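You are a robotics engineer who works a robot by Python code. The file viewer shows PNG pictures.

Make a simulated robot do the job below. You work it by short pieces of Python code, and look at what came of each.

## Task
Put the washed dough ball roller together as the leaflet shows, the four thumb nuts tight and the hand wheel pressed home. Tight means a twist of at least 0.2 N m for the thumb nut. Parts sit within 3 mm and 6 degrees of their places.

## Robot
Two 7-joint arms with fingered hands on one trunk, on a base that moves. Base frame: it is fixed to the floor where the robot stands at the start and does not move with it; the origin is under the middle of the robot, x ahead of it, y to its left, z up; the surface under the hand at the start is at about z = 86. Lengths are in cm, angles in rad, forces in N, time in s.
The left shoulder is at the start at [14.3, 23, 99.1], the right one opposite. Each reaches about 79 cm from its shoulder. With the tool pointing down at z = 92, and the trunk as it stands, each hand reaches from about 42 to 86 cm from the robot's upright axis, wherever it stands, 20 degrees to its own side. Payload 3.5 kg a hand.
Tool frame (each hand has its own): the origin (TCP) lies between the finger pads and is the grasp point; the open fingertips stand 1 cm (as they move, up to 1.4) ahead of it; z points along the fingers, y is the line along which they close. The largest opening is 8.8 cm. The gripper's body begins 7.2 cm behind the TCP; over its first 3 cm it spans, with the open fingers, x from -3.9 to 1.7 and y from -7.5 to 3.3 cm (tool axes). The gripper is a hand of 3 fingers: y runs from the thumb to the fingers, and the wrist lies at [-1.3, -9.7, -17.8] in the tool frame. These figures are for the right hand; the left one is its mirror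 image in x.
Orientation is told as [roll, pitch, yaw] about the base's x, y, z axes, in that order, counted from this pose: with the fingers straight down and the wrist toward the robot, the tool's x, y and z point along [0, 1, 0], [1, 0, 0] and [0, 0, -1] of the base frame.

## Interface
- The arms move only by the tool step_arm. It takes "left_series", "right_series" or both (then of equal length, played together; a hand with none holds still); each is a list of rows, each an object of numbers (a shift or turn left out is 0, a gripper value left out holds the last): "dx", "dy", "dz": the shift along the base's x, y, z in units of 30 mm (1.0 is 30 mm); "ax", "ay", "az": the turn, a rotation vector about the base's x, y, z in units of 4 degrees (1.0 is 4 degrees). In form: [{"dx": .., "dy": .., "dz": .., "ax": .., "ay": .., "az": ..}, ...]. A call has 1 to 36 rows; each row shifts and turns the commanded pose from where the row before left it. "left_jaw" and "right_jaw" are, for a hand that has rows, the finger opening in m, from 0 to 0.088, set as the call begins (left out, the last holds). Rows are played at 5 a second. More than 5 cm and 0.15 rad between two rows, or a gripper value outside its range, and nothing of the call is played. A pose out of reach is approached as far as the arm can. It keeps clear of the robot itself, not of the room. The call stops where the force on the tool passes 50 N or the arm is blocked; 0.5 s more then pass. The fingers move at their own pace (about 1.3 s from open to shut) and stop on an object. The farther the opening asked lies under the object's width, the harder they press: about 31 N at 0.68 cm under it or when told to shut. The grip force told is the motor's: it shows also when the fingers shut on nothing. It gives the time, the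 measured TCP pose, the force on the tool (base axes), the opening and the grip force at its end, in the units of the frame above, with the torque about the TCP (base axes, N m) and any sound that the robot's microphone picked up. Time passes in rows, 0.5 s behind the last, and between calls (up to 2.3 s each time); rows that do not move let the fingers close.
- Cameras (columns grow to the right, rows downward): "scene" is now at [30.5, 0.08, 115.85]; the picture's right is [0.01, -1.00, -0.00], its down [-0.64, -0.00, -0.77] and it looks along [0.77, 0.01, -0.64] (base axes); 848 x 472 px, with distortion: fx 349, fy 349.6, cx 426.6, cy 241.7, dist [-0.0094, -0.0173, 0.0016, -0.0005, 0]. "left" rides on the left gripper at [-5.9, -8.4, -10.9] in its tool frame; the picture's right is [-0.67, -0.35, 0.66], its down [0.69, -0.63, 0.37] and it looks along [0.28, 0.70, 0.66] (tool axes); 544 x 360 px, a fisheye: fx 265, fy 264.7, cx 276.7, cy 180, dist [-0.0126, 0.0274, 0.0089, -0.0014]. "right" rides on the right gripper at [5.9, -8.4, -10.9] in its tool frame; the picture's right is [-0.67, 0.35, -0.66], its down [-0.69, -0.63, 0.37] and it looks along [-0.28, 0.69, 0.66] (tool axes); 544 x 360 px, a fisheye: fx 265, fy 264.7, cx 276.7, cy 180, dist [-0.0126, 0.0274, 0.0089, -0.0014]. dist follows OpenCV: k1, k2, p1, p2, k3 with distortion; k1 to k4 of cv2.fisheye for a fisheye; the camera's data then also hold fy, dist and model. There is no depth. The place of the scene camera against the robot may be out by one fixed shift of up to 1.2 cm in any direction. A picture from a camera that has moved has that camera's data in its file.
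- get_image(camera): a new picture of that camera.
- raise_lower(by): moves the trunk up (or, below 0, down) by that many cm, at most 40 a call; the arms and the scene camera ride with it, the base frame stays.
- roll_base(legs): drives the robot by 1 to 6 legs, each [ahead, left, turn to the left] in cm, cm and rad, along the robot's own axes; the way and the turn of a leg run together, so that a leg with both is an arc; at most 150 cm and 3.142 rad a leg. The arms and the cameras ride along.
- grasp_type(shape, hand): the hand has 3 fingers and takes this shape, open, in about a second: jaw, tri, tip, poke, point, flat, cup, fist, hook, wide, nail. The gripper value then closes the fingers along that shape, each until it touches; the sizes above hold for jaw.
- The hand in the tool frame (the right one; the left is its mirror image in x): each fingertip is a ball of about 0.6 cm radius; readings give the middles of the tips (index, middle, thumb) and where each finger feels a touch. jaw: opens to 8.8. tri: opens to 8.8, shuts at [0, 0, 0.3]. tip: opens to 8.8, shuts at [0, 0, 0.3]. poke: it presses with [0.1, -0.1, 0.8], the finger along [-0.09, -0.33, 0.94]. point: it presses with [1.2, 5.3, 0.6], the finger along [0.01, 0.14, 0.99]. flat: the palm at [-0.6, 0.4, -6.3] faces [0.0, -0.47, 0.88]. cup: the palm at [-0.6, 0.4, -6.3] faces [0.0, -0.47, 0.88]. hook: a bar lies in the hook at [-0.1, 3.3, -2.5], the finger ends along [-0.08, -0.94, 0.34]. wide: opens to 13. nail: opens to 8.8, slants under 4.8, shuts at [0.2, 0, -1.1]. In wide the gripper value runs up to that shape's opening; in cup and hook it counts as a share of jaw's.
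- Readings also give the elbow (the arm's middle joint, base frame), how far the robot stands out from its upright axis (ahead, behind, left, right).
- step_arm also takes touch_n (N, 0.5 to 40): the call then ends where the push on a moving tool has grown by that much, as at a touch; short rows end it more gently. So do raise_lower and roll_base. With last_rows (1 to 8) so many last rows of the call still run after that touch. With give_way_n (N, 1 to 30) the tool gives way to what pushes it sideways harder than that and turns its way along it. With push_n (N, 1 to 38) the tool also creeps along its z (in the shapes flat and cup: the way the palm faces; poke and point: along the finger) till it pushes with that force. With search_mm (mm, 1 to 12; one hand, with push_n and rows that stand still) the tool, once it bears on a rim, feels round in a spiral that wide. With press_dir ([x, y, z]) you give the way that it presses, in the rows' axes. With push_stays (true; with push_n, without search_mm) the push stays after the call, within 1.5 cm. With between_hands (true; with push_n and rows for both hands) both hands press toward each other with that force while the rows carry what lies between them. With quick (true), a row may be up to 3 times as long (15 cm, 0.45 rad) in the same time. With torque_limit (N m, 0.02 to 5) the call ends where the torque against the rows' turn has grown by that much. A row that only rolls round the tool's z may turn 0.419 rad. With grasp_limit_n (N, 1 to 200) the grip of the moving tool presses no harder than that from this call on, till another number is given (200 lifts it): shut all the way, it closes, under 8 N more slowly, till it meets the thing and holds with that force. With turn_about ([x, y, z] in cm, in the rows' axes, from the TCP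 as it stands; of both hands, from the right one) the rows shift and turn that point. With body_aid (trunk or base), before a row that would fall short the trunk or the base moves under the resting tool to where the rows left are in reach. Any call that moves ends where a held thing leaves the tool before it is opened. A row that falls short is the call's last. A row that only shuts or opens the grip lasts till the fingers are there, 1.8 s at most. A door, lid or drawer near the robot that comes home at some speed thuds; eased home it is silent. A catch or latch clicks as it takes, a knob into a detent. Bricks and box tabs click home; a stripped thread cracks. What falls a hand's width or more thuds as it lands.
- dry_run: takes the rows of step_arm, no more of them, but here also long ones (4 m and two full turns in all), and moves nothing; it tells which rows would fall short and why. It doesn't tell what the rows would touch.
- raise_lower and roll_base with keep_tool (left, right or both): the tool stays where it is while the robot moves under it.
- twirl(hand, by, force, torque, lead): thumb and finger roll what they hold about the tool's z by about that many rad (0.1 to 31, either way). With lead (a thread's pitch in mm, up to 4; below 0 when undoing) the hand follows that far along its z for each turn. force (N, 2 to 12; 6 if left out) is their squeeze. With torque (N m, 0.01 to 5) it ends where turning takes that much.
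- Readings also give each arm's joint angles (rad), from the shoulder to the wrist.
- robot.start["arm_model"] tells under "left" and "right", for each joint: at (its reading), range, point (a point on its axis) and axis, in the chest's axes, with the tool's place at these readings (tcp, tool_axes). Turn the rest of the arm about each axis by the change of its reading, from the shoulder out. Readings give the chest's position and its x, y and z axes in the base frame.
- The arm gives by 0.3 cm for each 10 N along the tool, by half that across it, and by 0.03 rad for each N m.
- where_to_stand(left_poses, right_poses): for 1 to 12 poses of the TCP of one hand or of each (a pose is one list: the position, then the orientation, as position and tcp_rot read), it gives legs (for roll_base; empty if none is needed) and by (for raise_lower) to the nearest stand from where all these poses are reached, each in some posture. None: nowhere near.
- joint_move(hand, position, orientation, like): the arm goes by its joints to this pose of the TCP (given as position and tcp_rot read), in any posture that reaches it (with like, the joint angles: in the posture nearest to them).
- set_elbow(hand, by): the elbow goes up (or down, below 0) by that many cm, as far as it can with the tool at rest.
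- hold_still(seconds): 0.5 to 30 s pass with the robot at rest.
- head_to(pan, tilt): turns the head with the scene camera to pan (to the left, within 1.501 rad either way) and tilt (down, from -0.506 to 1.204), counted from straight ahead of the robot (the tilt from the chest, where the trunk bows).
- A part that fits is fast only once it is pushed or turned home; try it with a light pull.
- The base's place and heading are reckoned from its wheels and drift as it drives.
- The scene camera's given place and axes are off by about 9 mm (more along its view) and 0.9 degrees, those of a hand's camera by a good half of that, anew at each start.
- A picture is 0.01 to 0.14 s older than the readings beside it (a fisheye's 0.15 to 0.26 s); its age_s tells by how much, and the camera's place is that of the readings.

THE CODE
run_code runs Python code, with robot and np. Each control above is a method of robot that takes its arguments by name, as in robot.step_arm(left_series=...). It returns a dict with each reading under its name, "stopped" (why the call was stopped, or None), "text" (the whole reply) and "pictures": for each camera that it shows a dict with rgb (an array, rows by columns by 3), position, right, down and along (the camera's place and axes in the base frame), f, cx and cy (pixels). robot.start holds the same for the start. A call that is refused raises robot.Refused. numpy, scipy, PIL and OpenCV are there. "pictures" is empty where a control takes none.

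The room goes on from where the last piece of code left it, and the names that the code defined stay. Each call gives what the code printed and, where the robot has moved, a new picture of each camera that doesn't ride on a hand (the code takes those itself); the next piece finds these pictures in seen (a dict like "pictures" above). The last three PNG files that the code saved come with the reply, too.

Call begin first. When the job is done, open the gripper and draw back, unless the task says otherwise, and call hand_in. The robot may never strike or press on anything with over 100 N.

Request:
begin()

```text
The code runs in /workdir/runs/start0.
time_s: 0.0
left_position: [47.86, 19.3, 110.25]
left_tcp_rot: [0.0, 0.001, 0.002]
left_ft_force: [0.1, 0.1, 0.2]
left_ft_torque: [-0.01, 0.01, 0.04]
left_gripper_width: 8.77
left_gripper_force: 0.0
left_shape: jaw
left_fingertips: [[-0.49, 4.81, 0.26], [0.89, 4.99, 0.29], [-0.05, -5.0, 0.07]]
left_joint angles: [2.419, 1.422, -1.063, 1.962, 2.532, -2.25, 1.922]
left_elbow: [29.98, 44.06, 114.11]
right_position: [42.55, -19.39, 114.23]
right_tcp_rot: [-0.002, 0.002, 0.001]
right_ft_force: [0.0, 0.7, 0.0]
right_ft_torque: [0.03, -0.03, 0.05]
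right_gripper_width: 8.73
right_gripper_force: 0.0
right_shape: jaw
right_fingertips: [[0.51, 4.92, 0.28], [-0.93, 4.95, 0.23], [-0.06, -4.98, 0.08]]
right_joint angles: [2.646, 1.447, -1.133, 1.953, -2.175, 2.396, -2.901]
right_elbow: [27.12, -43.92, 116.73]
trunk travel left (down, up): [-7.5, 38.0]
robot x, y, heading: [0.21, -0.0, 0.0]
stands out: [54.3, 24.4, 51.0, 50.9]
chest position: [8.52, -0.03, 97.84]
chest axes: [[0.9282, 0.0, -0.372], [0.0, 1.0, 0.0], [0.372, 0.0, 0.9282]]
head pan, tilt: [0.007, 0.312]
at 0 s; pictures: scene
```

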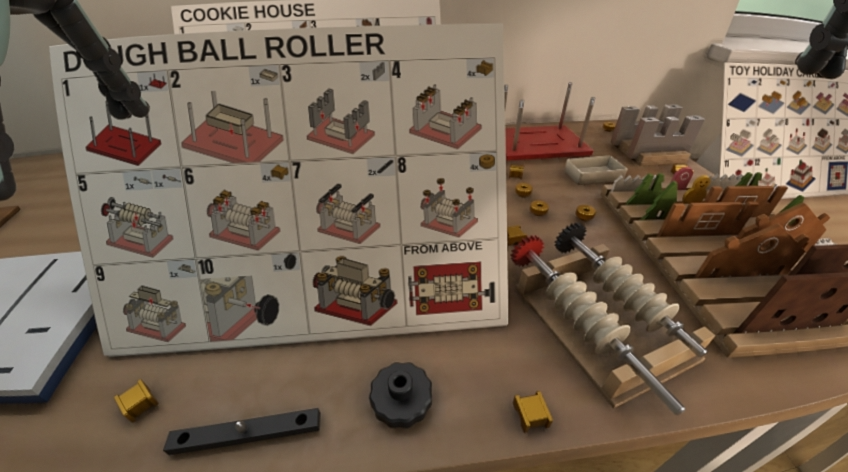

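```python
import numpy as np, cv2
from PIL import Image
print(robot.start.keys())
s=robot.start['pictures']
for k,v in s.items():
    print(k,{a:b for a,b in v.items() if a!='rgb'}, v['rgb'].shape)
print(robot.start['arm_model'])
im=s['scene']['rgb']
Image.fromarray(im[20:370,40:520]).resize((1440,1050),Image.LANCZOS).save('a.png')
l=robot.get_image(camera='left'); r=robot.get_image(camera='right')
print(l.keys())
Image.fromarray(np.hstack([l['pictures']['left']['rgb'],r['pictures']['right']['rgb']])).save('b.png')
```

```text
dict_keys(['stopped', 'text', 'time_s', 'left_position', 'left_tcp_rot', 'left_ft_force', 'left_ft_torque', 'left_gripper_width', 'left_gripper_force', 'left_shape', 'left_fingertips', 'left_joint angles', 'left_elbow', 'right_position', 'right_tcp_rot', 'right_ft_force', 'right_ft_torque', 'right_gripper_width', 'right_gripper_force', 'right_shape', 'right_fingertips', 'right_joint angles', 'right_elbow', 'trunk travel left (down, up)', 'robot x, y, heading', 'stands out', 'chest position', 'chest axes', 'head pan, tilt', 'pictures', 'arm_model'])
scene {'position': array([3.0500e+01, 8.0000e-02, 1.1585e+02]), 'right': array([ 0.0065, -1.    , -0.0026]), 'down': array([-0.6393, -0.0021, -0.769 ]), 'along': array([ 0.769 ,  0.0066, -0.6393]), 'f': 349.0, 'cx': 426.6, 'cy': 241.7, 'fy': 349.6, 'dist': array([-0.0094, -0.0173,  0.0016, -0.0005,  0.    ]), 'model': 'radial', 'age_s': 0.095} (472, 848, 3)
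right {'position': array([ 34.08, -13.55, 125.11]), 'right': array([ 0.3496, -0.67  ,  0.6549]), 'down': array([-0.6297, -0.6856, -0.3653]), 'along': array([ 0.6938, -0.2848, -0.6615]), 'f': 265.0, 'cx': 276.7, 'cy': 180.0, 'fy': 264.7, 'dist': array([-0.0126,  0.0274,  0.0089, -0.0014]), 'model': 'fisheye', 'age_s': 0.222} (360, 544, 3)
left {'position': array([ 39.76,  13.43, 121.15]), 'right': array([-0.3479, -0.6707, -0.6551]), 'down': array([-0.6302,  0.6846, -0.3663]), 'along': array([ 0.6941,  0.2854, -0.6608]), 'f': 265.0, 'cx': 276.7, 'cy': 180.0, 'fy': 264.7, 'dist': array([-0.0126,  0.0274,  0.0089, -0.0014]), 'model': 'fisheye', 'age_s': 0.2} (360, 544, 3)
{'left': {'at': [2.41972, 1.42297, -1.06343, 1.96175, 2.5323, -2.24903, 1.92213], 'range': [[-1.15192, 2.96706], [-0.40143, 2.56563], [-2.56563, 2.56563], [0.03491, 2.51327], [-2.86234, 2.86234], [-2.86234, 2.86234], [-3.00197, 3.00197]], 'point': [[3.56, 17.3, 0.0], [4.86, 23.01, 3.34], [7.42, 29.92, 8.56], [13.84, 44.23, 22.94], [15.07, 37.57, 29.74], [15.71, 20.56, 39.13], [20.42, 20.56, 36.3]], 'axis': [[0.0013, -0.9553, -0.2955], [-0.7533, -0.1953, 0.6281], [-0.2836, -0.7651, -0.5781], [0.9467, -0.1275, -0.2958], [-0.033, 0.8751, -0.4829], [-0.8476, 0.2969, -0.4399], [-0.8573, -0.0001, 0.5148]], 'slides': [False, False, False, False, False, False, False], 'tcp': [31.36, 19.29, 26.28], 'tool_axes': [[-0.0007, 1.0, -0.0011], [0.9271, 0.0011, 0.3749], [0.3749, -0.0007, -0.9271]]}, 'right': {'at': [2.64609, 1.44635, -1.13272, 1.95355, -2.17451, 2.39704, -2.90004], 'range': [[-1.15192, 2.96706], [-0.40143, 2.56563], [-2.56563, 2.56563], [0.03491, 2.51327], [-2.86234, 2.86234], [-2.86234, 2.86234], [-3.00197, 3.00197]], 'point': [[3.56, -17.3, 0.0], [4.49, -22.93, 3.58], [6.23, -29.83, 9.15], [10.35, -44.11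, 24.38], [10.36, -37.51, 31.35], [9.24, -20.6, 40.87], [13.96, -20.6, 38.04]], 'axis': [[-0.0013, -0.9553, 0.2955], [0.8817, -0.1405, -0.4505], [0.1932, -0.7635, 0.6162], [-0.981, -0.1401, 0.1339], [-0.0574, 0.87, 0.4898], [0.3216, 0.8411, -0.435], [0.8569, 0.0005, -0.5155]], 'slides': [False, False, False, False, False, False, False], 'tcp': [24.88, -19.32, 28.0], 'tool_axes': [[-0.0003, 1.0, 0.0003], [0.9274, 0.0002, 0.3741], [0.3741, 0.0004, -0.9274]]}}
dict_keys(['stopped', 'text', 'taken', 'pictures'])
at 0 s; pictures: a.png, b.png
```

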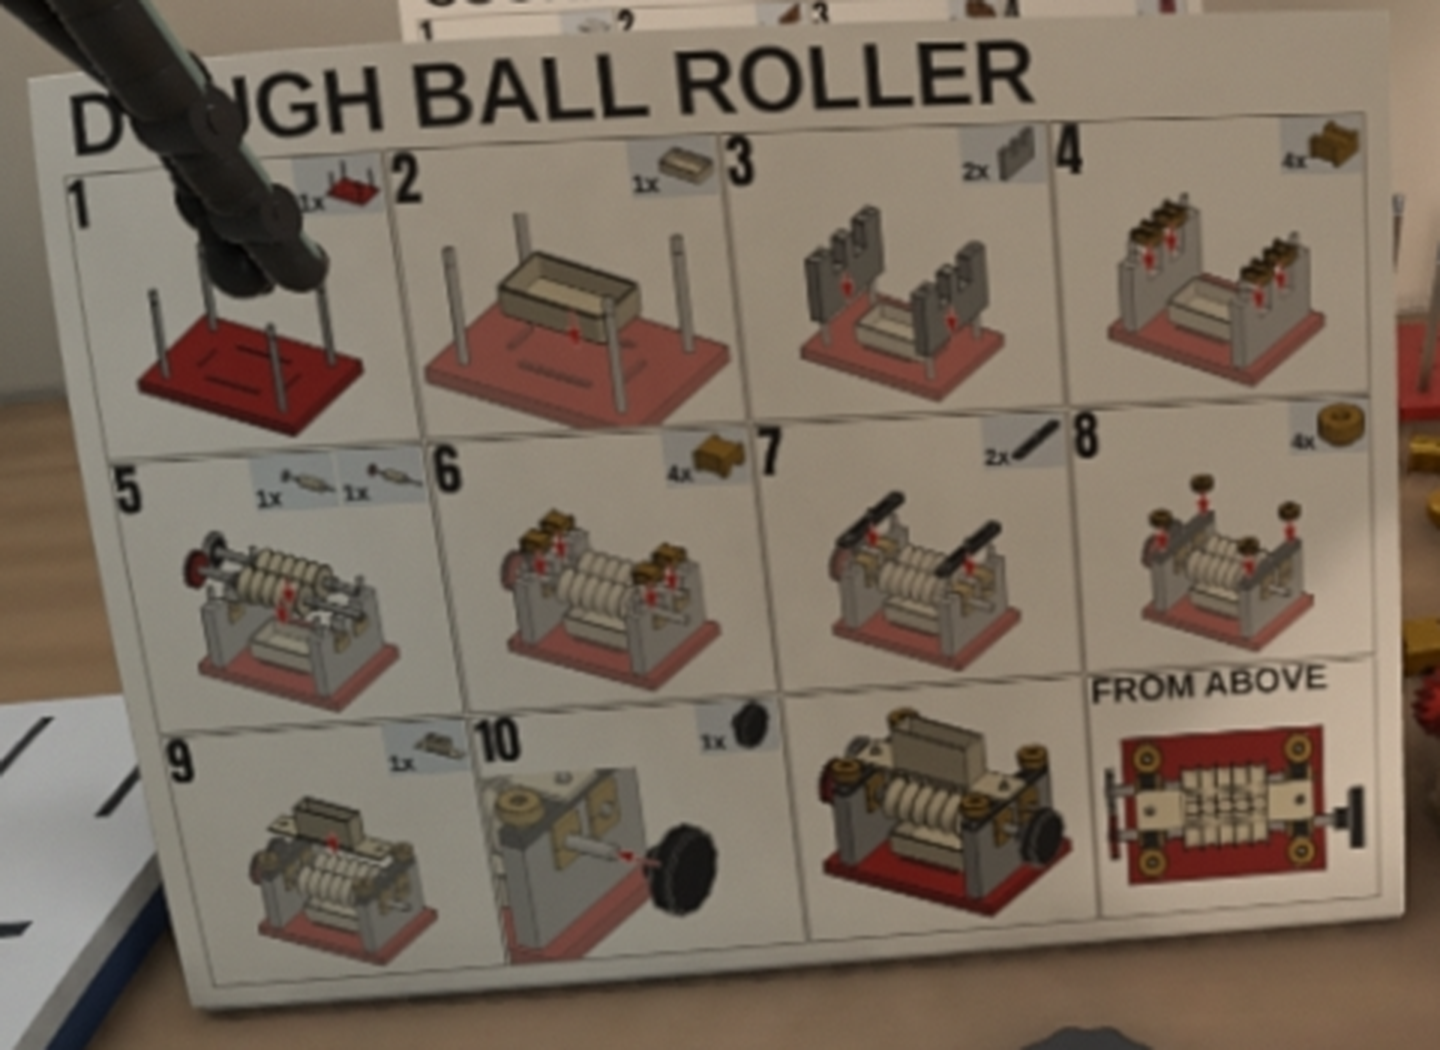

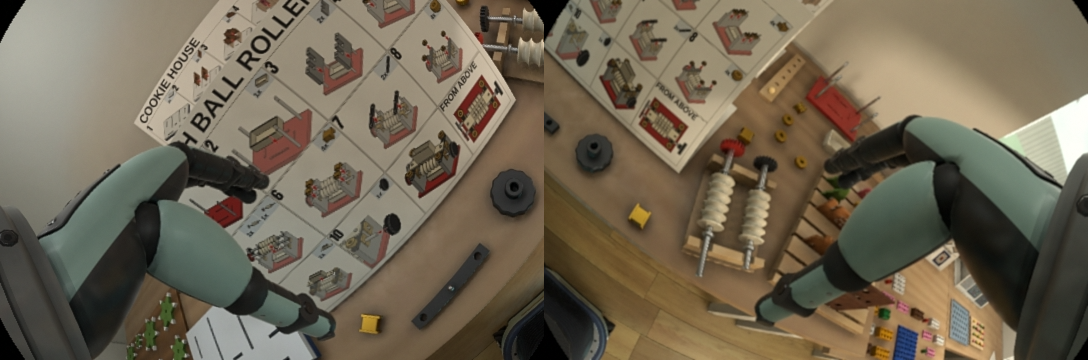

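```python
import time, json
from scipy.spatial.transform import Rotation as Rot
PICS={}
def pic(cam,name=None):
    p=robot.get_image(camera=cam)['pictures'][cam]
    if name: PICS[name]=p
    return p
def save(p,fn,box=None,sc=1):
    im=p['rgb'] if isinstance(p,dict) else p
    if box is not None:
        x0,y0,x1,y1=box; im=im[y0:y1,x0:x1]
    I=Image.fromarray(np.ascontiguousarray(im))
    if sc!=1: I=I.resize((int(I.width*sc),int(I.height*sc)),Image.LANCZOS)
    I.save(fn)
def K(p): return np.array([[p['f'],0,p['cx']],[0,p.get('fy',p['f']),p['cy']],[0,0,1.]])
def Rc(p): return np.array([p['right'],p['down'],p['along']]).T
def ray(p,u,v):
    pt=np.array([[[u,v]]],float)
    if p['model']=='fisheye': n=cv2.fisheye.undistortPoints(pt,K(p),np.array(p['dist'],float))[0,0]
    else: n=cv2.undistortPoints(pt,K(p),np.array(p['dist'],float))[0,0]
    d=Rc(p)@np.array([n[0],n[1],1.]); return d/np.linalg.norm(d)
def onz(p,u,v,z):
    d=ray(p,u,v); o=np.array(p['position']); return o+d*(z-o[2])/d[2]
def proj(p,X):
    X=np.atleast_2d(np.array(X,float)); Xc=(X-np.array(p['position']))@Rc(p)
    if p['model']=='fisheye':
        r=np.hypot(Xc[:,0],Xc[:,1]); th=np.arctan2(r,Xc[:,2]); k=p['dist']
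        td=th*(1+k[0]*th**2+k[1]*th**4+k[2]*th**6+k[3]*th**8)
        s=td/np.maximum(r,1e-9)
        return np.stack([p['f']*Xc[:,0]*s+p['cx'],p['fy']*Xc[:,1]*s+p['cy']],1)
    uv,_=cv2.projectPoints(Xc.reshape(-1,1,3),np.zeros(3),np.zeros(3),K(p),np.array(p['dist'],float))
    return uv.reshape(-1,2)
def tri(obs):
    A=np.zeros((3,3));b=np.zeros(3)
    for p,u,v in obs:
        d=ray(p,u,v);M=np.eye(3)-np.outer(d,d);A+=M;b+=M@np.array(p['position'])
    X=np.linalg.solve(A,b)
    return X,[np.round(proj(p,X)[0]-[u,v],1) for p,u,v in obs]
PICS['s0']=robot.start['pictures']['scene']
r=robot.head_to(pan=-0.7,tilt=0.3); print(r['text'])
save(pic('scene','sR'),'a.png',sc=1.5)
r=robot.head_to(pan=0.7,tilt=0.3)
save(pic('scene','sL'),'b.png',sc=1.5)
r=robot.head_to(pan=0,tilt=0.8)
```

```text
time_s: 1.5
left_position: [47.88, 19.27, 110.23]
left_tcp_rot: [0.0, 0.001, 0.002]
left_ft_force: [0.6, -0.3, -0.2]
left_ft_torque: [0.01, 0.01, 0.0]
left_gripper_width: 8.77
left_gripper_force: 0.1
left_shape: jaw
left_fingertips: [[-0.49, 4.81, 0.26], [0.89, 4.99, 0.29], [-0.05, -5.0, 0.07]]
left_joint angles: [2.419, 1.422, -1.065, 1.96, 2.532, -2.25, 1.922]
left_elbow: [29.98, 44.06, 114.11]
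right_position: [42.56, -19.43, 114.24]
right_tcp_rot: [-0.002, 0.004, 0.001]
right_ft_force: [0.8, 0.1, -0.2]
right_ft_torque: [0.02, 0.0, 0.04]
right_gripper_width: 8.73
right_gripper_force: 0.1
right_shape: jaw
right_fingertips: [[0.51, 4.92, 0.28], [-0.93, 4.95, 0.23], [-0.06, -4.98, 0.08]]
right_joint angles: [2.646, 1.447, -1.133, 1.953, -2.175, 2.398, -2.902]
right_elbow: [27.12, -43.92, 116.73]
trunk travel left (down, up): [-7.5, 38.0]
robot x, y, heading: [0.21, -0.0, 0.0]
stands out: [54.3, 24.4, 51.0, 50.9]
chest position: [8.52, -0.03, 97.84]
chest axes: [[0.9282, 0.0, -0.372], [0.0, 1.0, 0.0], [0.372, 0.0, 0.9282]]
head pan, tilt: [-0.698, 0.3]
at 5 s; pictures: scene, a.png, b.png
```

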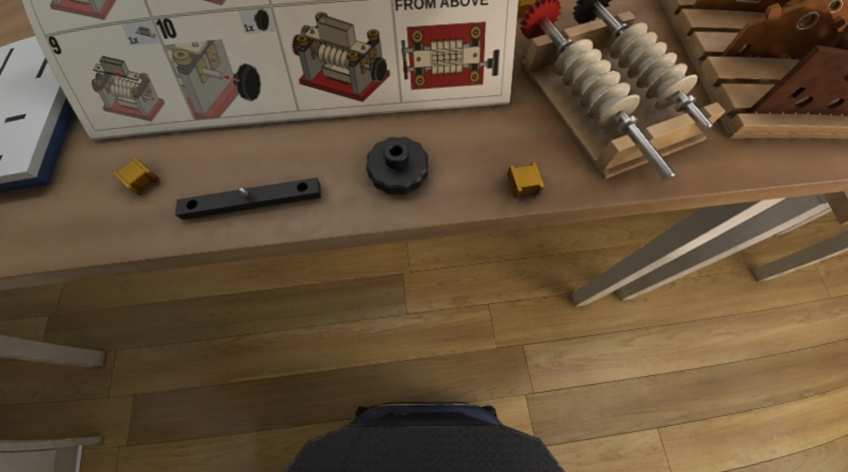

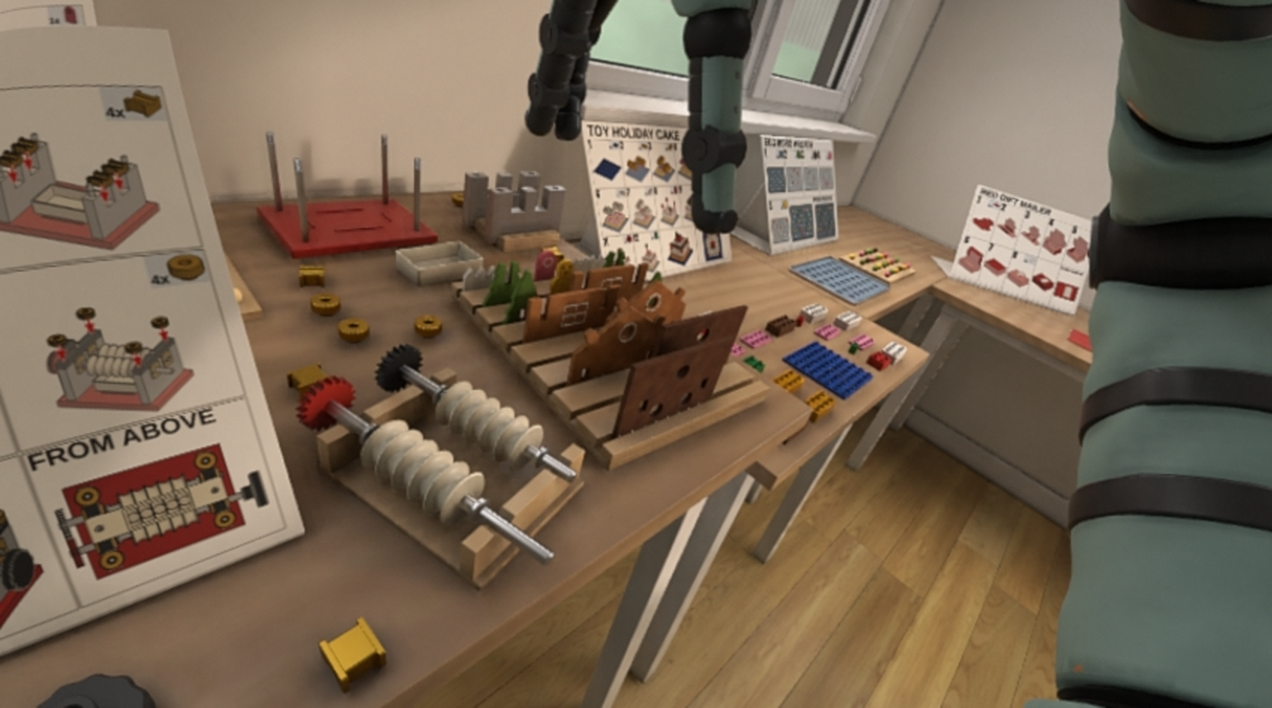

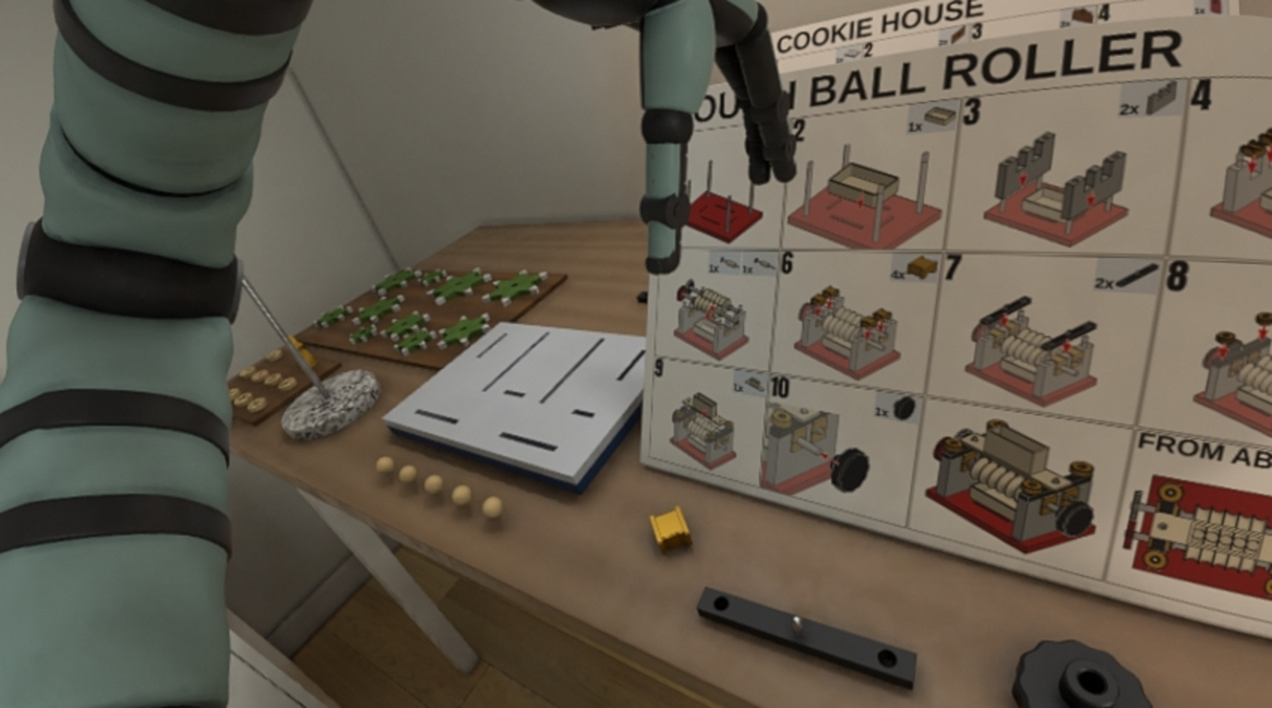

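```python
PICS['sD']=seen['scene']
r=robot.raise_lower(by=36); print(r['text'])
r=robot.head_to(pan=0,tilt=0.75)
save(pic('scene','h0'),'a.png',sc=1.8)
r=robot.head_to(pan=-0.5,tilt=0.75)
save(pic('scene','hR'),'b.png',sc=1.8)
r=robot.head_to(pan=0.5,tilt=0.75)
save(pic('scene','hL'),'c.png',sc=1.8)
print({a:b for a,b in PICS['h0'].items() if a!='rgb'})
```

```text
time_s: 9.9
left_position: [48.0, 19.27, 146.07]
left_tcp_rot: [0.001, -0.001, 0.002]
left_ft_force: [0.6, -0.7, 0.3]
left_ft_torque: [-0.01, 0.0, 0.02]
left_gripper_width: 8.77
left_gripper_force: 0.0
left_shape: jaw
left_fingertips: [[-0.49, 4.81, 0.26], [0.89, 4.99, 0.29], [-0.05, -5.0, 0.07]]
left_joint angles: [1.97, 1.213, -1.271, 1.691, 2.164, -1.827, 1.51]
left_elbow: [21.65, 41.85, 153.66]
right_position: [42.7, -19.33, 150.14]
right_tcp_rot: [0.0, -0.001, -0.001]
right_ft_force: [-0.2, -0.5, 0.1]
right_ft_torque: [0.0, -0.01, 0.03]
right_gripper_width: 8.74
right_gripper_force: 0.0
right_shape: jaw
right_fingertips: [[0.51, 4.92, 0.28], [-0.93, 4.95, 0.23], [-0.06, -4.98, 0.08]]
right_joint angles: [2.155, 1.292, -1.337, 1.768, -2.033, 1.911, -2.789]
right_elbow: [18.17, -42.47, 156.88]
trunk travel left (down, up): [-43.5, 2.0]
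robot x, y, heading: [0.21, -0.0, 0.0]
stands out: [54.3, 23.0, 48.5, 49.3]
chest position: [-2.7, 0.03, 136.07]
chest axes: [[1.0, 0.0, -0.0036], [0.0, 1.0, -0.0001], [0.0036, 0.0001, 1.0]]
head pan, tilt: [0.002, 0.798]
{'position': array([  9.47,   0.  , 156.05]), 'right': array([ 9.e-04, -1.e+00,  0.e+00]), 'down': array([-6.852e-01, -6.000e-04, -7.284e-01]), 'along': array([ 7.284e-01,  7.000e-04, -6.852e-01]), 'f': 349.0, 'cx': 426.6, 'cy': 241.7, 'fy': 349.6, 'dist': array([-0.0094, -0.0173,  0.0016, -0.0005,  0.    ]), 'model': 'radial', 'age_s': 0.123}
at 14 s; pictures: scene, a.png, b.png, c.png
```

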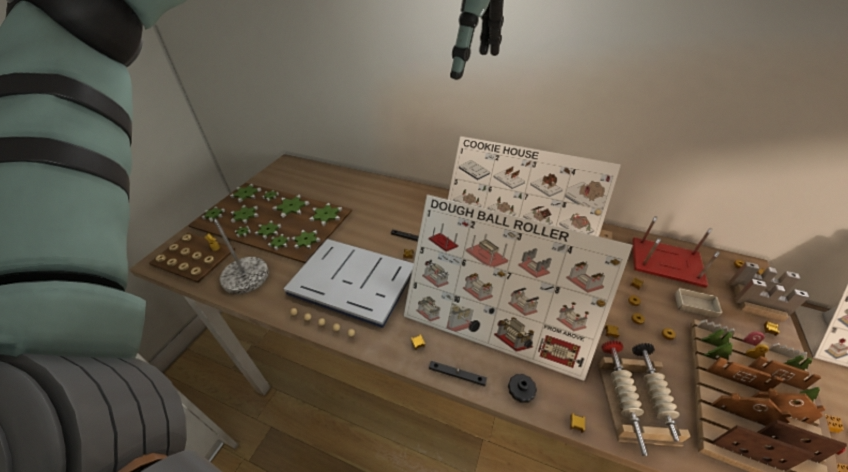

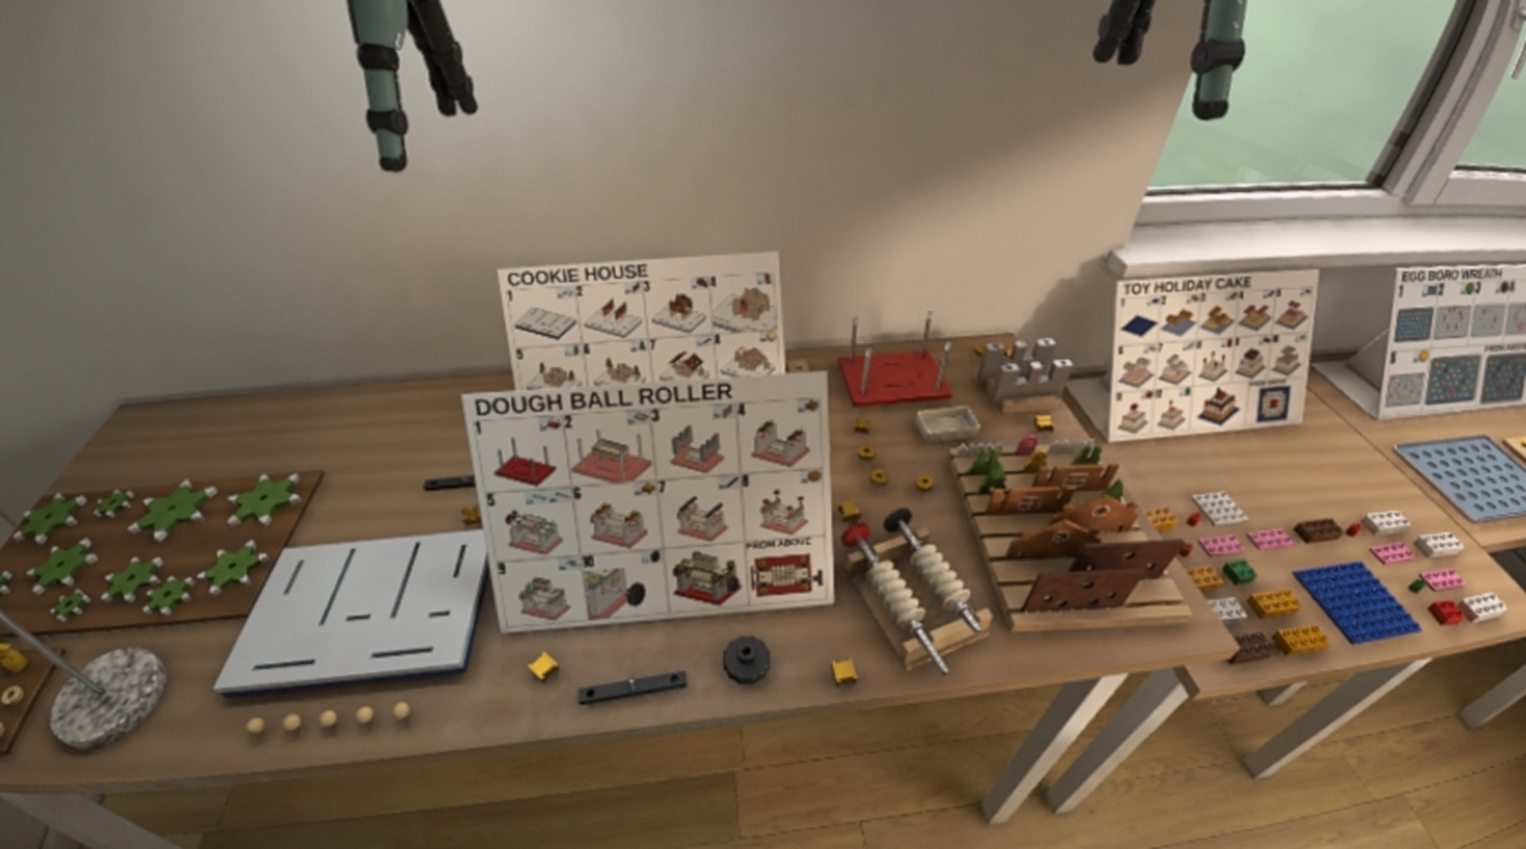

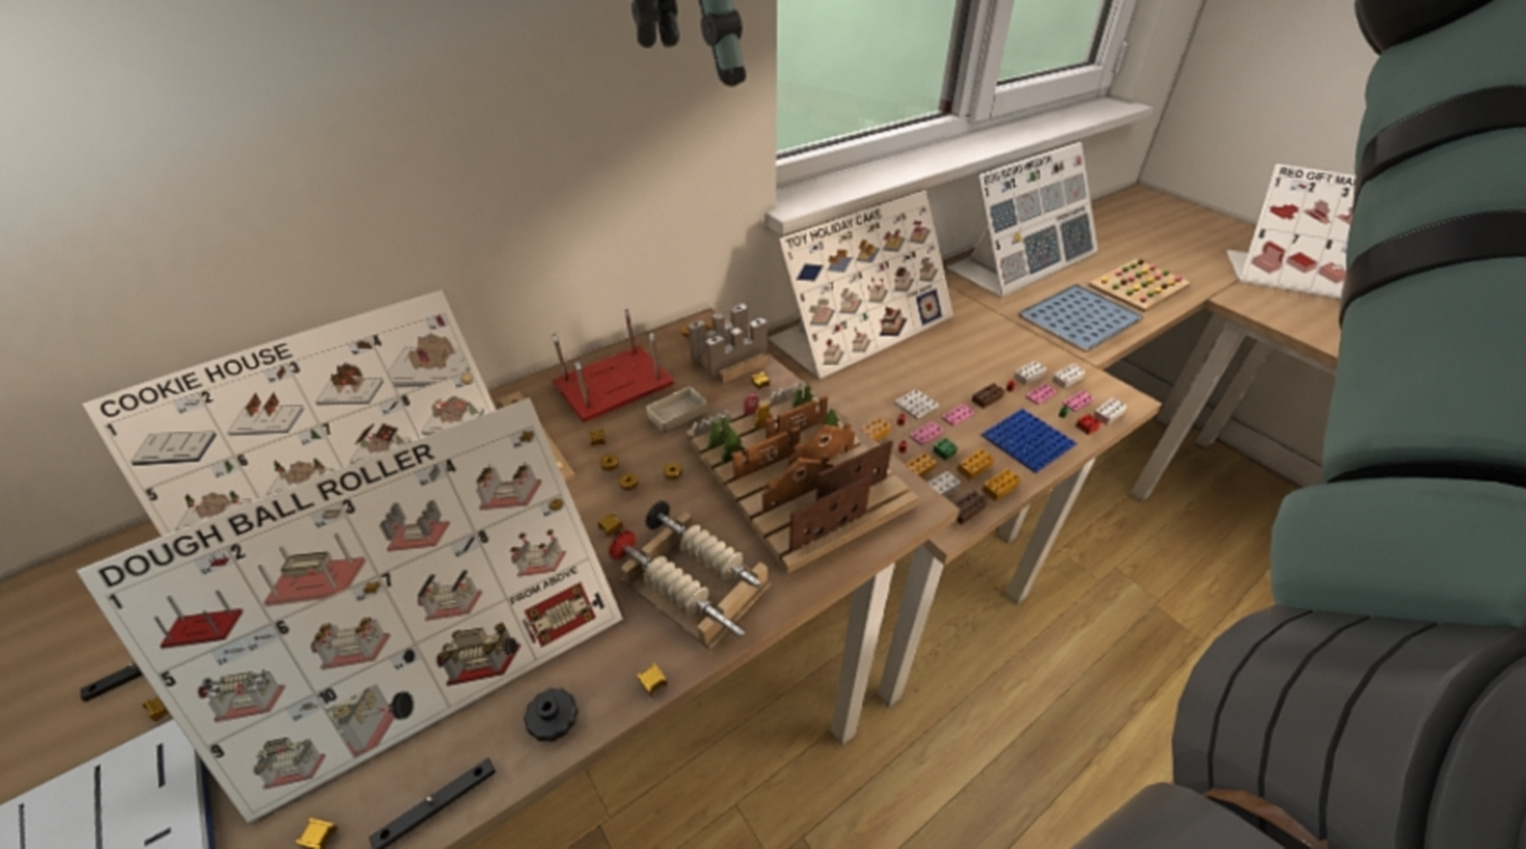

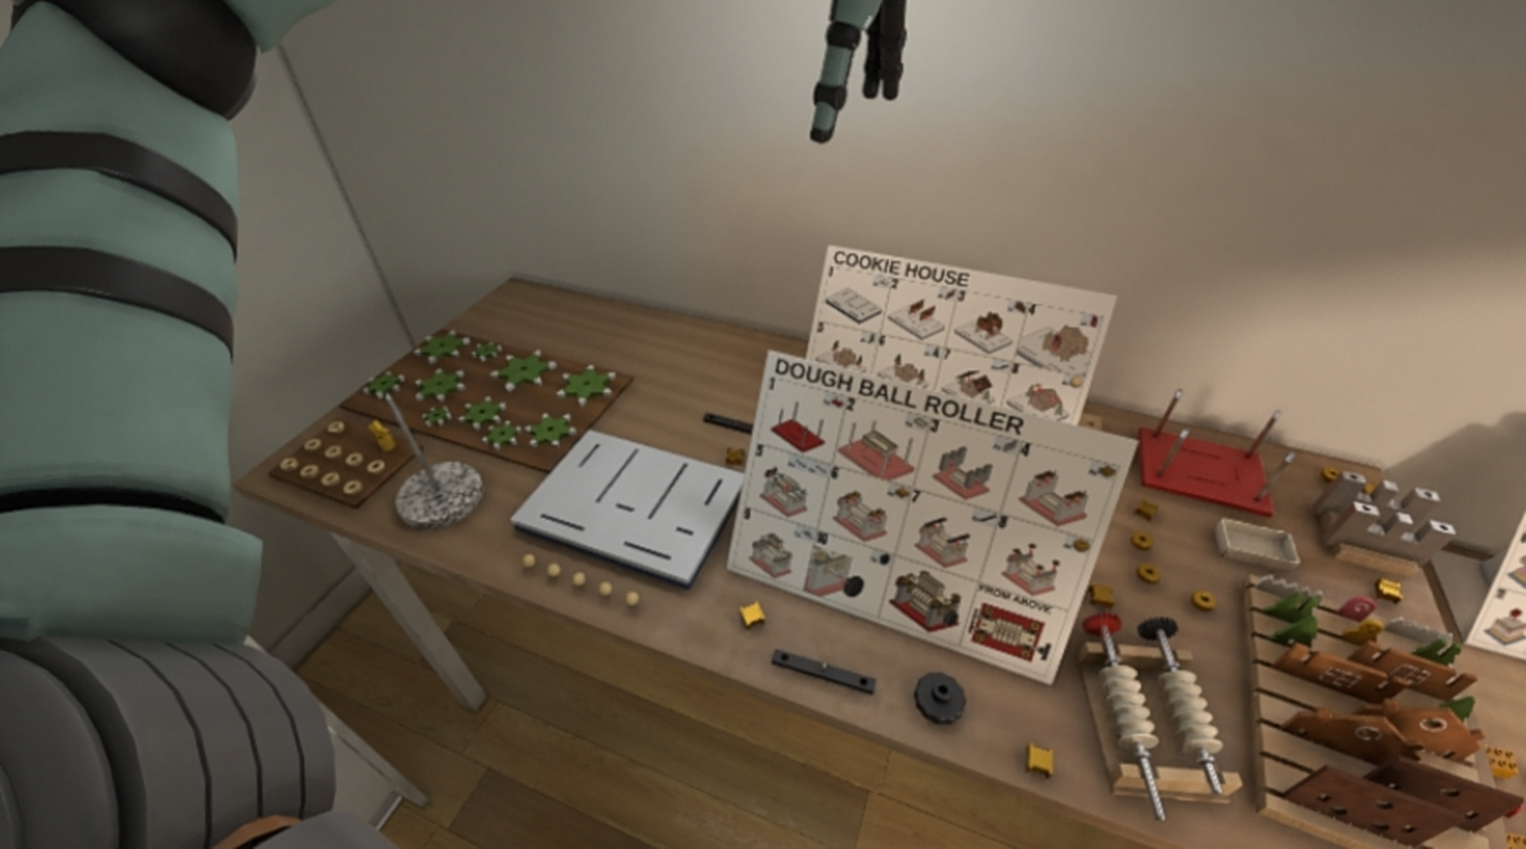

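```python
def ortho(p,x0,x1,y0,y1,z,ppc=10,grid=5):
    # image: up=+x, left=+y
    H=int((x1-x0)*ppc);W=int((y1-y0)*ppc)
    xs=x1-(np.arange(H)+.5)/ppc; ys=y1-(np.arange(W)+.5)/ppc
    X,Y=np.meshgrid(xs,ys,indexing='ij')
    P=np.stack([X.ravel(),Y.ravel(),np.full(X.size,z)],1)
    Xc=(P-np.array(p['position']))@Rc(p)
    if p['model']=='fisheye': uv=proj(p,P)
    else:
        a=Xc[:,0]/Xc[:,2];b=Xc[:,1]/Xc[:,2];r2=a*a+b*b;k1,k2,p1,p2,k3=p['dist']
        f=1+k1*r2+k2*r2*r2
        uv=np.stack([p['f']*(a*f+2*p1*a*b+p2*(r2+2*a*a))+p['cx'],p['fy']*(b*f+p1*(r2+2*b*b)+2*p2*a*b)+p['cy']],1)
        uv[(r2>2.6)|(Xc[:,2]<0)]=-10
    im=cv2.remap(p['rgb'],uv[:,0].reshape(H,W).astype('f4'),uv[:,1].reshape(H,W).astype('f4'),cv2.INTER_CUBIC)
    im=np.ascontiguousarray(im)
    if grid:
        for x in np.arange(np.ceil(x0/grid)*grid,x1,grid):
            r=int((x1-x)*ppc); im[r,::4]=(0,255,255); cv2.putText(im,'%g'%x,(2,r-2),0,0.45,(255,255,0),1)
        for y in np.arange(np.ceil(y0/grid)*grid,y1,grid):
            c=min(W-1,int((y1-y)*ppc)); im[::4,c]=(0,255,255); cv2.putText(im,'%g'%y,(c+2,12),0,0.45,(255,255,0),1)
    return im
save(ortho(PICS['h0'],30,125,-80,60,86,10,10),'a.png')
```

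```text
Traceback (most recent call last):
  File "code4", line 23, in <module>
    save(ortho(PICS['h0'],30,125,-80,60,86,10,10),'a.png')
         ~~~~~^^^^^^^^^^^^^^^^^^^^^^^^^^^^^^^^^^^
  File "code4", line 19, in ortho
    r=int((x1-x)*ppc); im[r,::4]=(0,255,255); cv2.putText(im,'%g'%x,(2,r-2),0,0.45,(255,255,0),1)
                       ~~^^^^^^^
IndexError: index 950 is out of bounds for axis 0 with size 950
at 14 s; pictures: none, as the robot has not moved
```

```python
def ortho(p,x0,x1,y0,y1,z,ppc=10,grid=5):
    H=int((x1-x0)*ppc);W=int((y1-y0)*ppc)
    xs=x1-(np.arange(H)+.5)/ppc; ys=y1-(np.arange(W)+.5)/ppc
    X,Y=np.meshgrid(xs,ys,indexing='ij')
    P=np.stack([X.ravel(),Y.ravel(),np.full(X.size,z)],1)
    uv=proj(p,P)
    im=cv2.remap(p['rgb'],uv[:,0].reshape(H,W).astype('f4'),uv[:,1].reshape(H,W).astype('f4'),cv2.INTER_CUBIC)
    im=np.ascontiguousarray(im)
    if grid:
        for x in np.arange(np.ceil(x0/grid)*grid,x1,grid):
            r=min(H-1,int((x1-x)*ppc)); im[r,::4]=(0,255,255); cv2.putText(im,'%g'%x,(2,r-2),0,0.45,(255,255,0),1)
        for y in np.arange(np.ceil(y0/grid)*grid,y1,grid):
            c=min(W-1,int((y1-y)*ppc)); im[::4,c]=(0,255,255); cv2.putText(im,'%g'%y,(c+2,12),0,0.45,(255,255,0),1)
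    return im
def proj(p,X):
    X=np.atleast_2d(np.array(X,float)); Xc=(X-np.array(p['position']))@Rc(p)
    if p['model']=='fisheye':
        r=np.hypot(Xc[:,0],Xc[:,1]); th=np.arctan2(r,Xc[:,2]); k=p['dist']
        td=th*(1+k[0]*th**2+k[1]*th**4+k[2]*th**6+k[3]*th**8)
        s=td/np.maximum(r,1e-9)
        return np.stack([p['f']*Xc[:,0]*s+p['cx'],p['fy']*Xc[:,1]*s+p['cy']],1)
    a=Xc[:,0]/Xc[:,2];b=Xc[:,1]/Xc[:,2];r2=a*a+b*b;k1,k2,p1,p2,k3=p['dist']
    f=1+k1*r2+k2*r2*r2
    uv=np.stack([p['f']*(a*f+2*p1*a*b+p2*(r2+2*a*a))+p['cx'],p['fy']*(b*f+p1*(r2+2*b*b)+2*p2*a*b)+p['cy']],1)
    uv[(r2>2.8)|(Xc[:,2]<0)]=-10
    return uv
save(ortho(PICS['h0'],30,125,-80,60,86,10,10),'a.png')
```

```text
at 14 s; pictures: a.png
```

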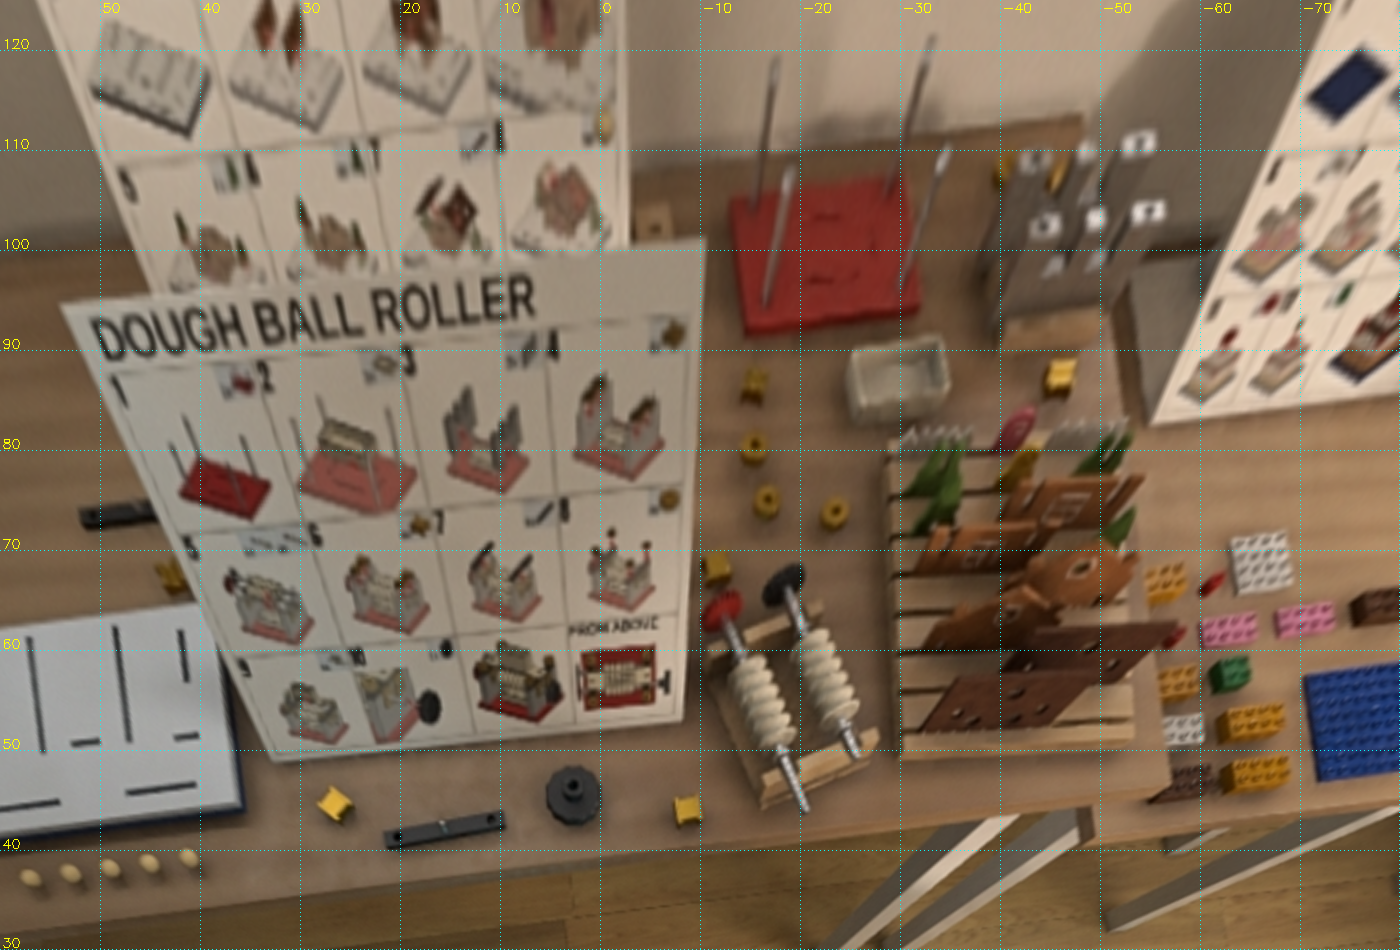

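```python
save(pic('left','l1'),'a.png',sc=2); save(pic('right','r1'),'b.png',sc=2)
r=robot.head_to(pan=0,tilt=1.2)
save(pic('scene','hD'),'c.png',sc=1.5)
print(robot.where_to_stand(right_poses=[[99,-22,95,0,0,0],[105,-45,95,0,0,0],[55,-18,92,0,0,0]])['text'])
```

```text
legs: [[30.0, -30.0, 0.0], [0.0, 0.0, 0.524]]
by: -20.0
at 15 s; pictures: scene, a.png, b.png, c.png
```

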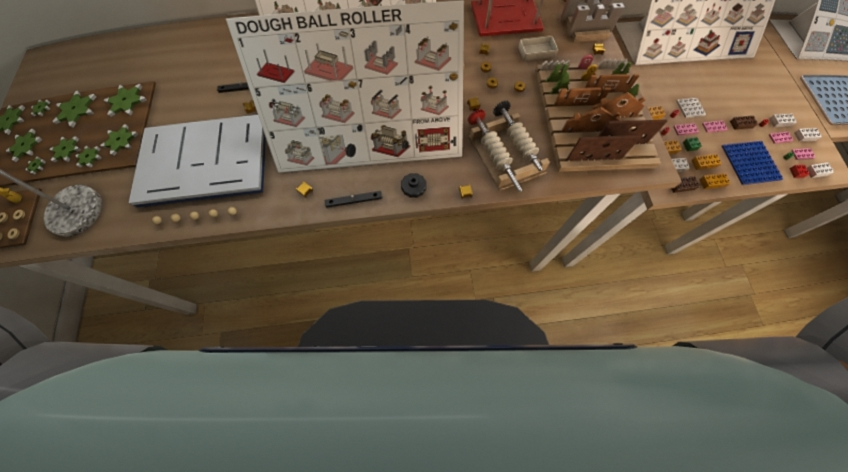

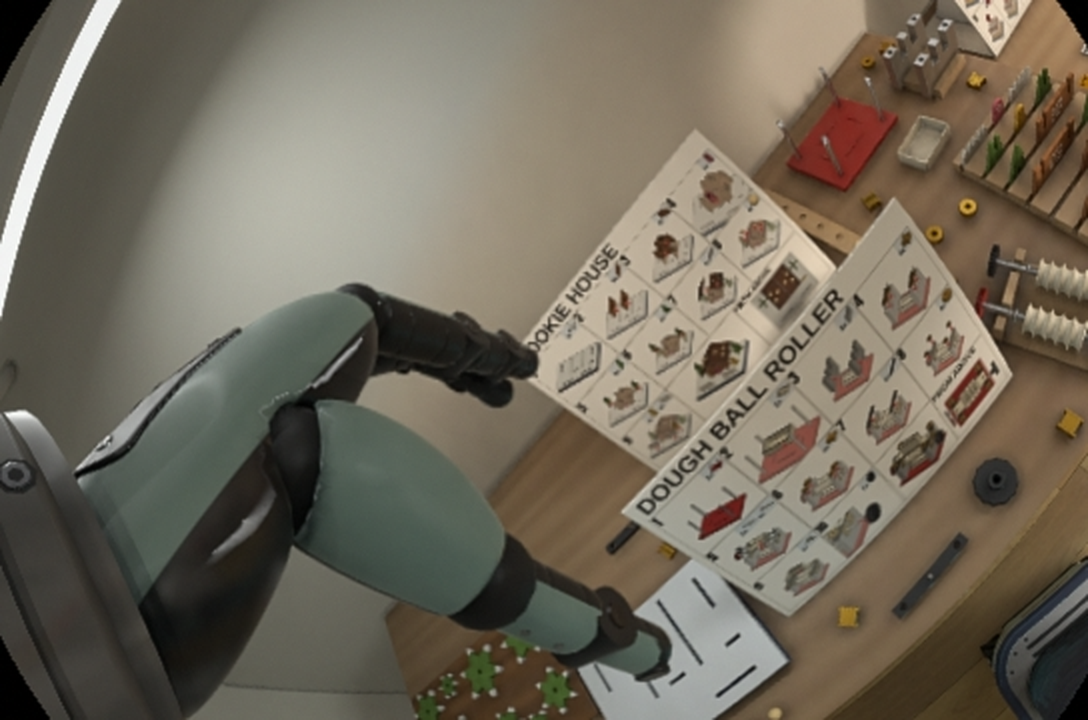

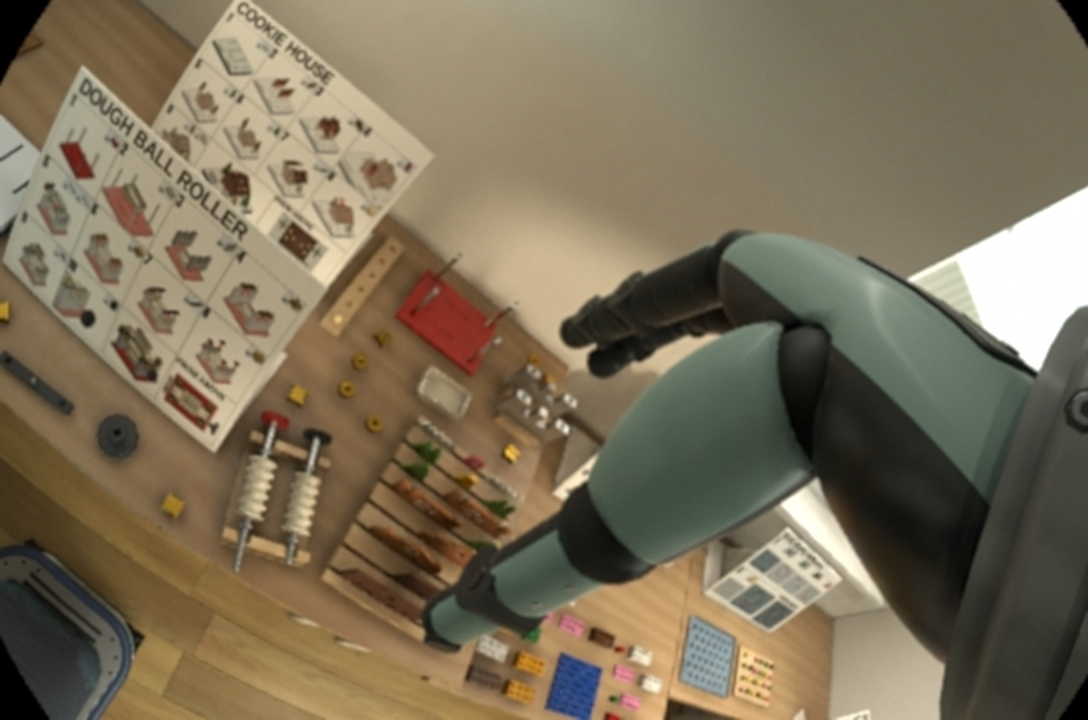

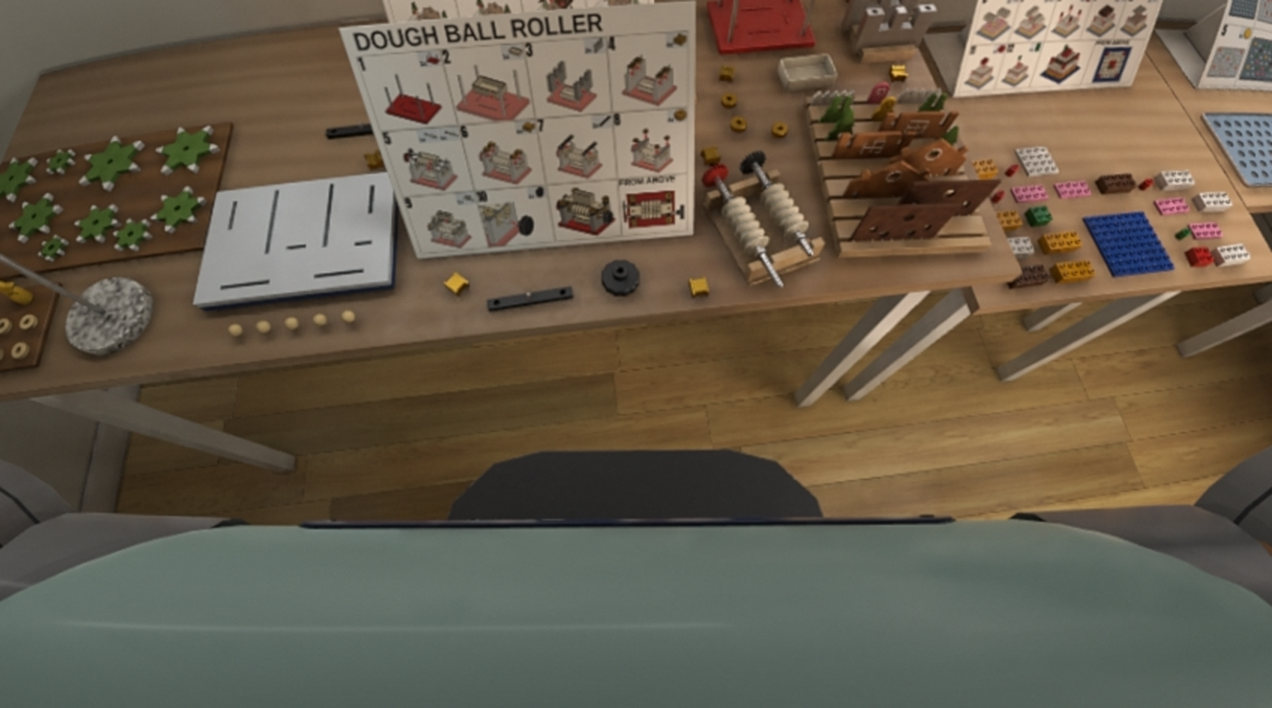

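```python
R0=np.array([[0,1,0],[1,0,0],[0,0,-1.]]).T
def rpy2R(rpy): return Rot.from_euler('xyz',rpy).as_matrix()@R0
def R2rpy(R): return Rot.from_matrix(R@R0.T).as_euler('xyz')
S={}
def upd(r):
    for k,v in r.items():
        if k not in('pictures','text'): S[k]=v
    S['text']=r['text']
    return r
upd(r)
def pos(h): return np.array(S[h+'_position'],float)
def ori(h): return rpy2R(S[h+'_tcp_rot'])
def brief(h,extra=''):
    print(extra,h,'p',S[h+'_position'],'r',S[h+'_tcp_rot'],'F',S[h+'_ft_force'],'T',S[h+'_ft_torque'],'w',S[h+'_gripper_width'],'g',S[h+'_gripper_force'],'stop:',S.get('stopped'))
    ex=[l for l in S['text'].split('\n') if l.split(':')[0] not in KNOWN]
    if ex: print('   >>',' | '.join(ex))
KNOWN=set(l.split(':')[0] for l in r['text'].split('\n'))
def mkrows(dp,rv,step=2.5,astep=0.1,n=None):
    dp=np.array(dp,float);rv=np.array(rv,float)
    if n is None: n=max(1,int(np.ceil(np.linalg.norm(dp)/step)),int(np.ceil(np.linalg.norm(rv)/astep)))
    a=dp/n/3.0;b=np.degrees(rv/n)/4
    return [dict(dx=float(a[0]),dy=float(a[1]),dz=float(a[2]),ax=float(b[0]),ay=float(b[1]),az=float(b[2])) for i in range(n)]
def step(h,rows,jaw=None,**kw):
    a={h+'_series':rows}
    if jaw is not None: a[h+'_jaw']=jaw/100.
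    return upd(robot.step_arm(**a,**kw))
def delta(h,p=None,R=None):
    dp=np.zeros(3) if p is None else np.array(p,float)-pos(h)
    if R is not None and np.array(R).shape==(3,): R=rpy2R(R)
    rv=np.zeros(3) if R is None else Rot.from_matrix(R@ori(h).T).as_rotvec()
    return dp,rv
def dry(h,p=None,R=None,**kw):
    dp,rv=delta(h,p,R); rows=mkrows(dp,rv,**kw)
    if len(rows)>36: rows=mkrows(dp,rv,n=36)
    return robot.dry_run(**{h+'_series':rows})['text']
def goto(h,p=None,R=None,jaw=None,sp=2.5,asp=0.1,quiet=False,**kw):
    dp,rv=delta(h,p,R); rows=mkrows(dp,rv,sp,asp)
    while rows:
        r=step(h,rows[:36],jaw,**kw); rows=rows[36:]
        if r['stopped']: break
    if not quiet: brief(h)
    return r
print(dry('left',[62,30,146],[0,0.6,0]))
print(dry('left',[68,30,140],[0,0.6,0]))
```

```text
left hand would fall short: row 6, 7, 8 (row 6: the arm is stretched; short by 1.7 cm and 0.052 rad; no clear posture reaches the last pose from here; it does with the base 30.0 cm ahead and 0.0 to the left; with body_aid the robot looks for a place from which the rows are in reach)
left fingertips at the last pose, as now bent (base frame): [[65.8, 29.5, 143.2], [65.8, 30.9, 143.1], [57.7, 30.0, 148.9]]
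left hand would fall short: row 7, 8, 9, 10 (row 7: the arm is stretched; short by 2.5 cm and 0.07 rad; no clear posture reaches the last pose from here; it does with the base 20.0 cm ahead and 0.0 to the left; with body_aid the robot looks for a place from which the rows are in reach)
left fingertips at the last pose, as now bent (base frame): [[71.8, 29.5, 137.3], [71.8, 30.9, 137.1], [63.7, 30.0, 143.0]]
at 15 s; pictures: scene
```

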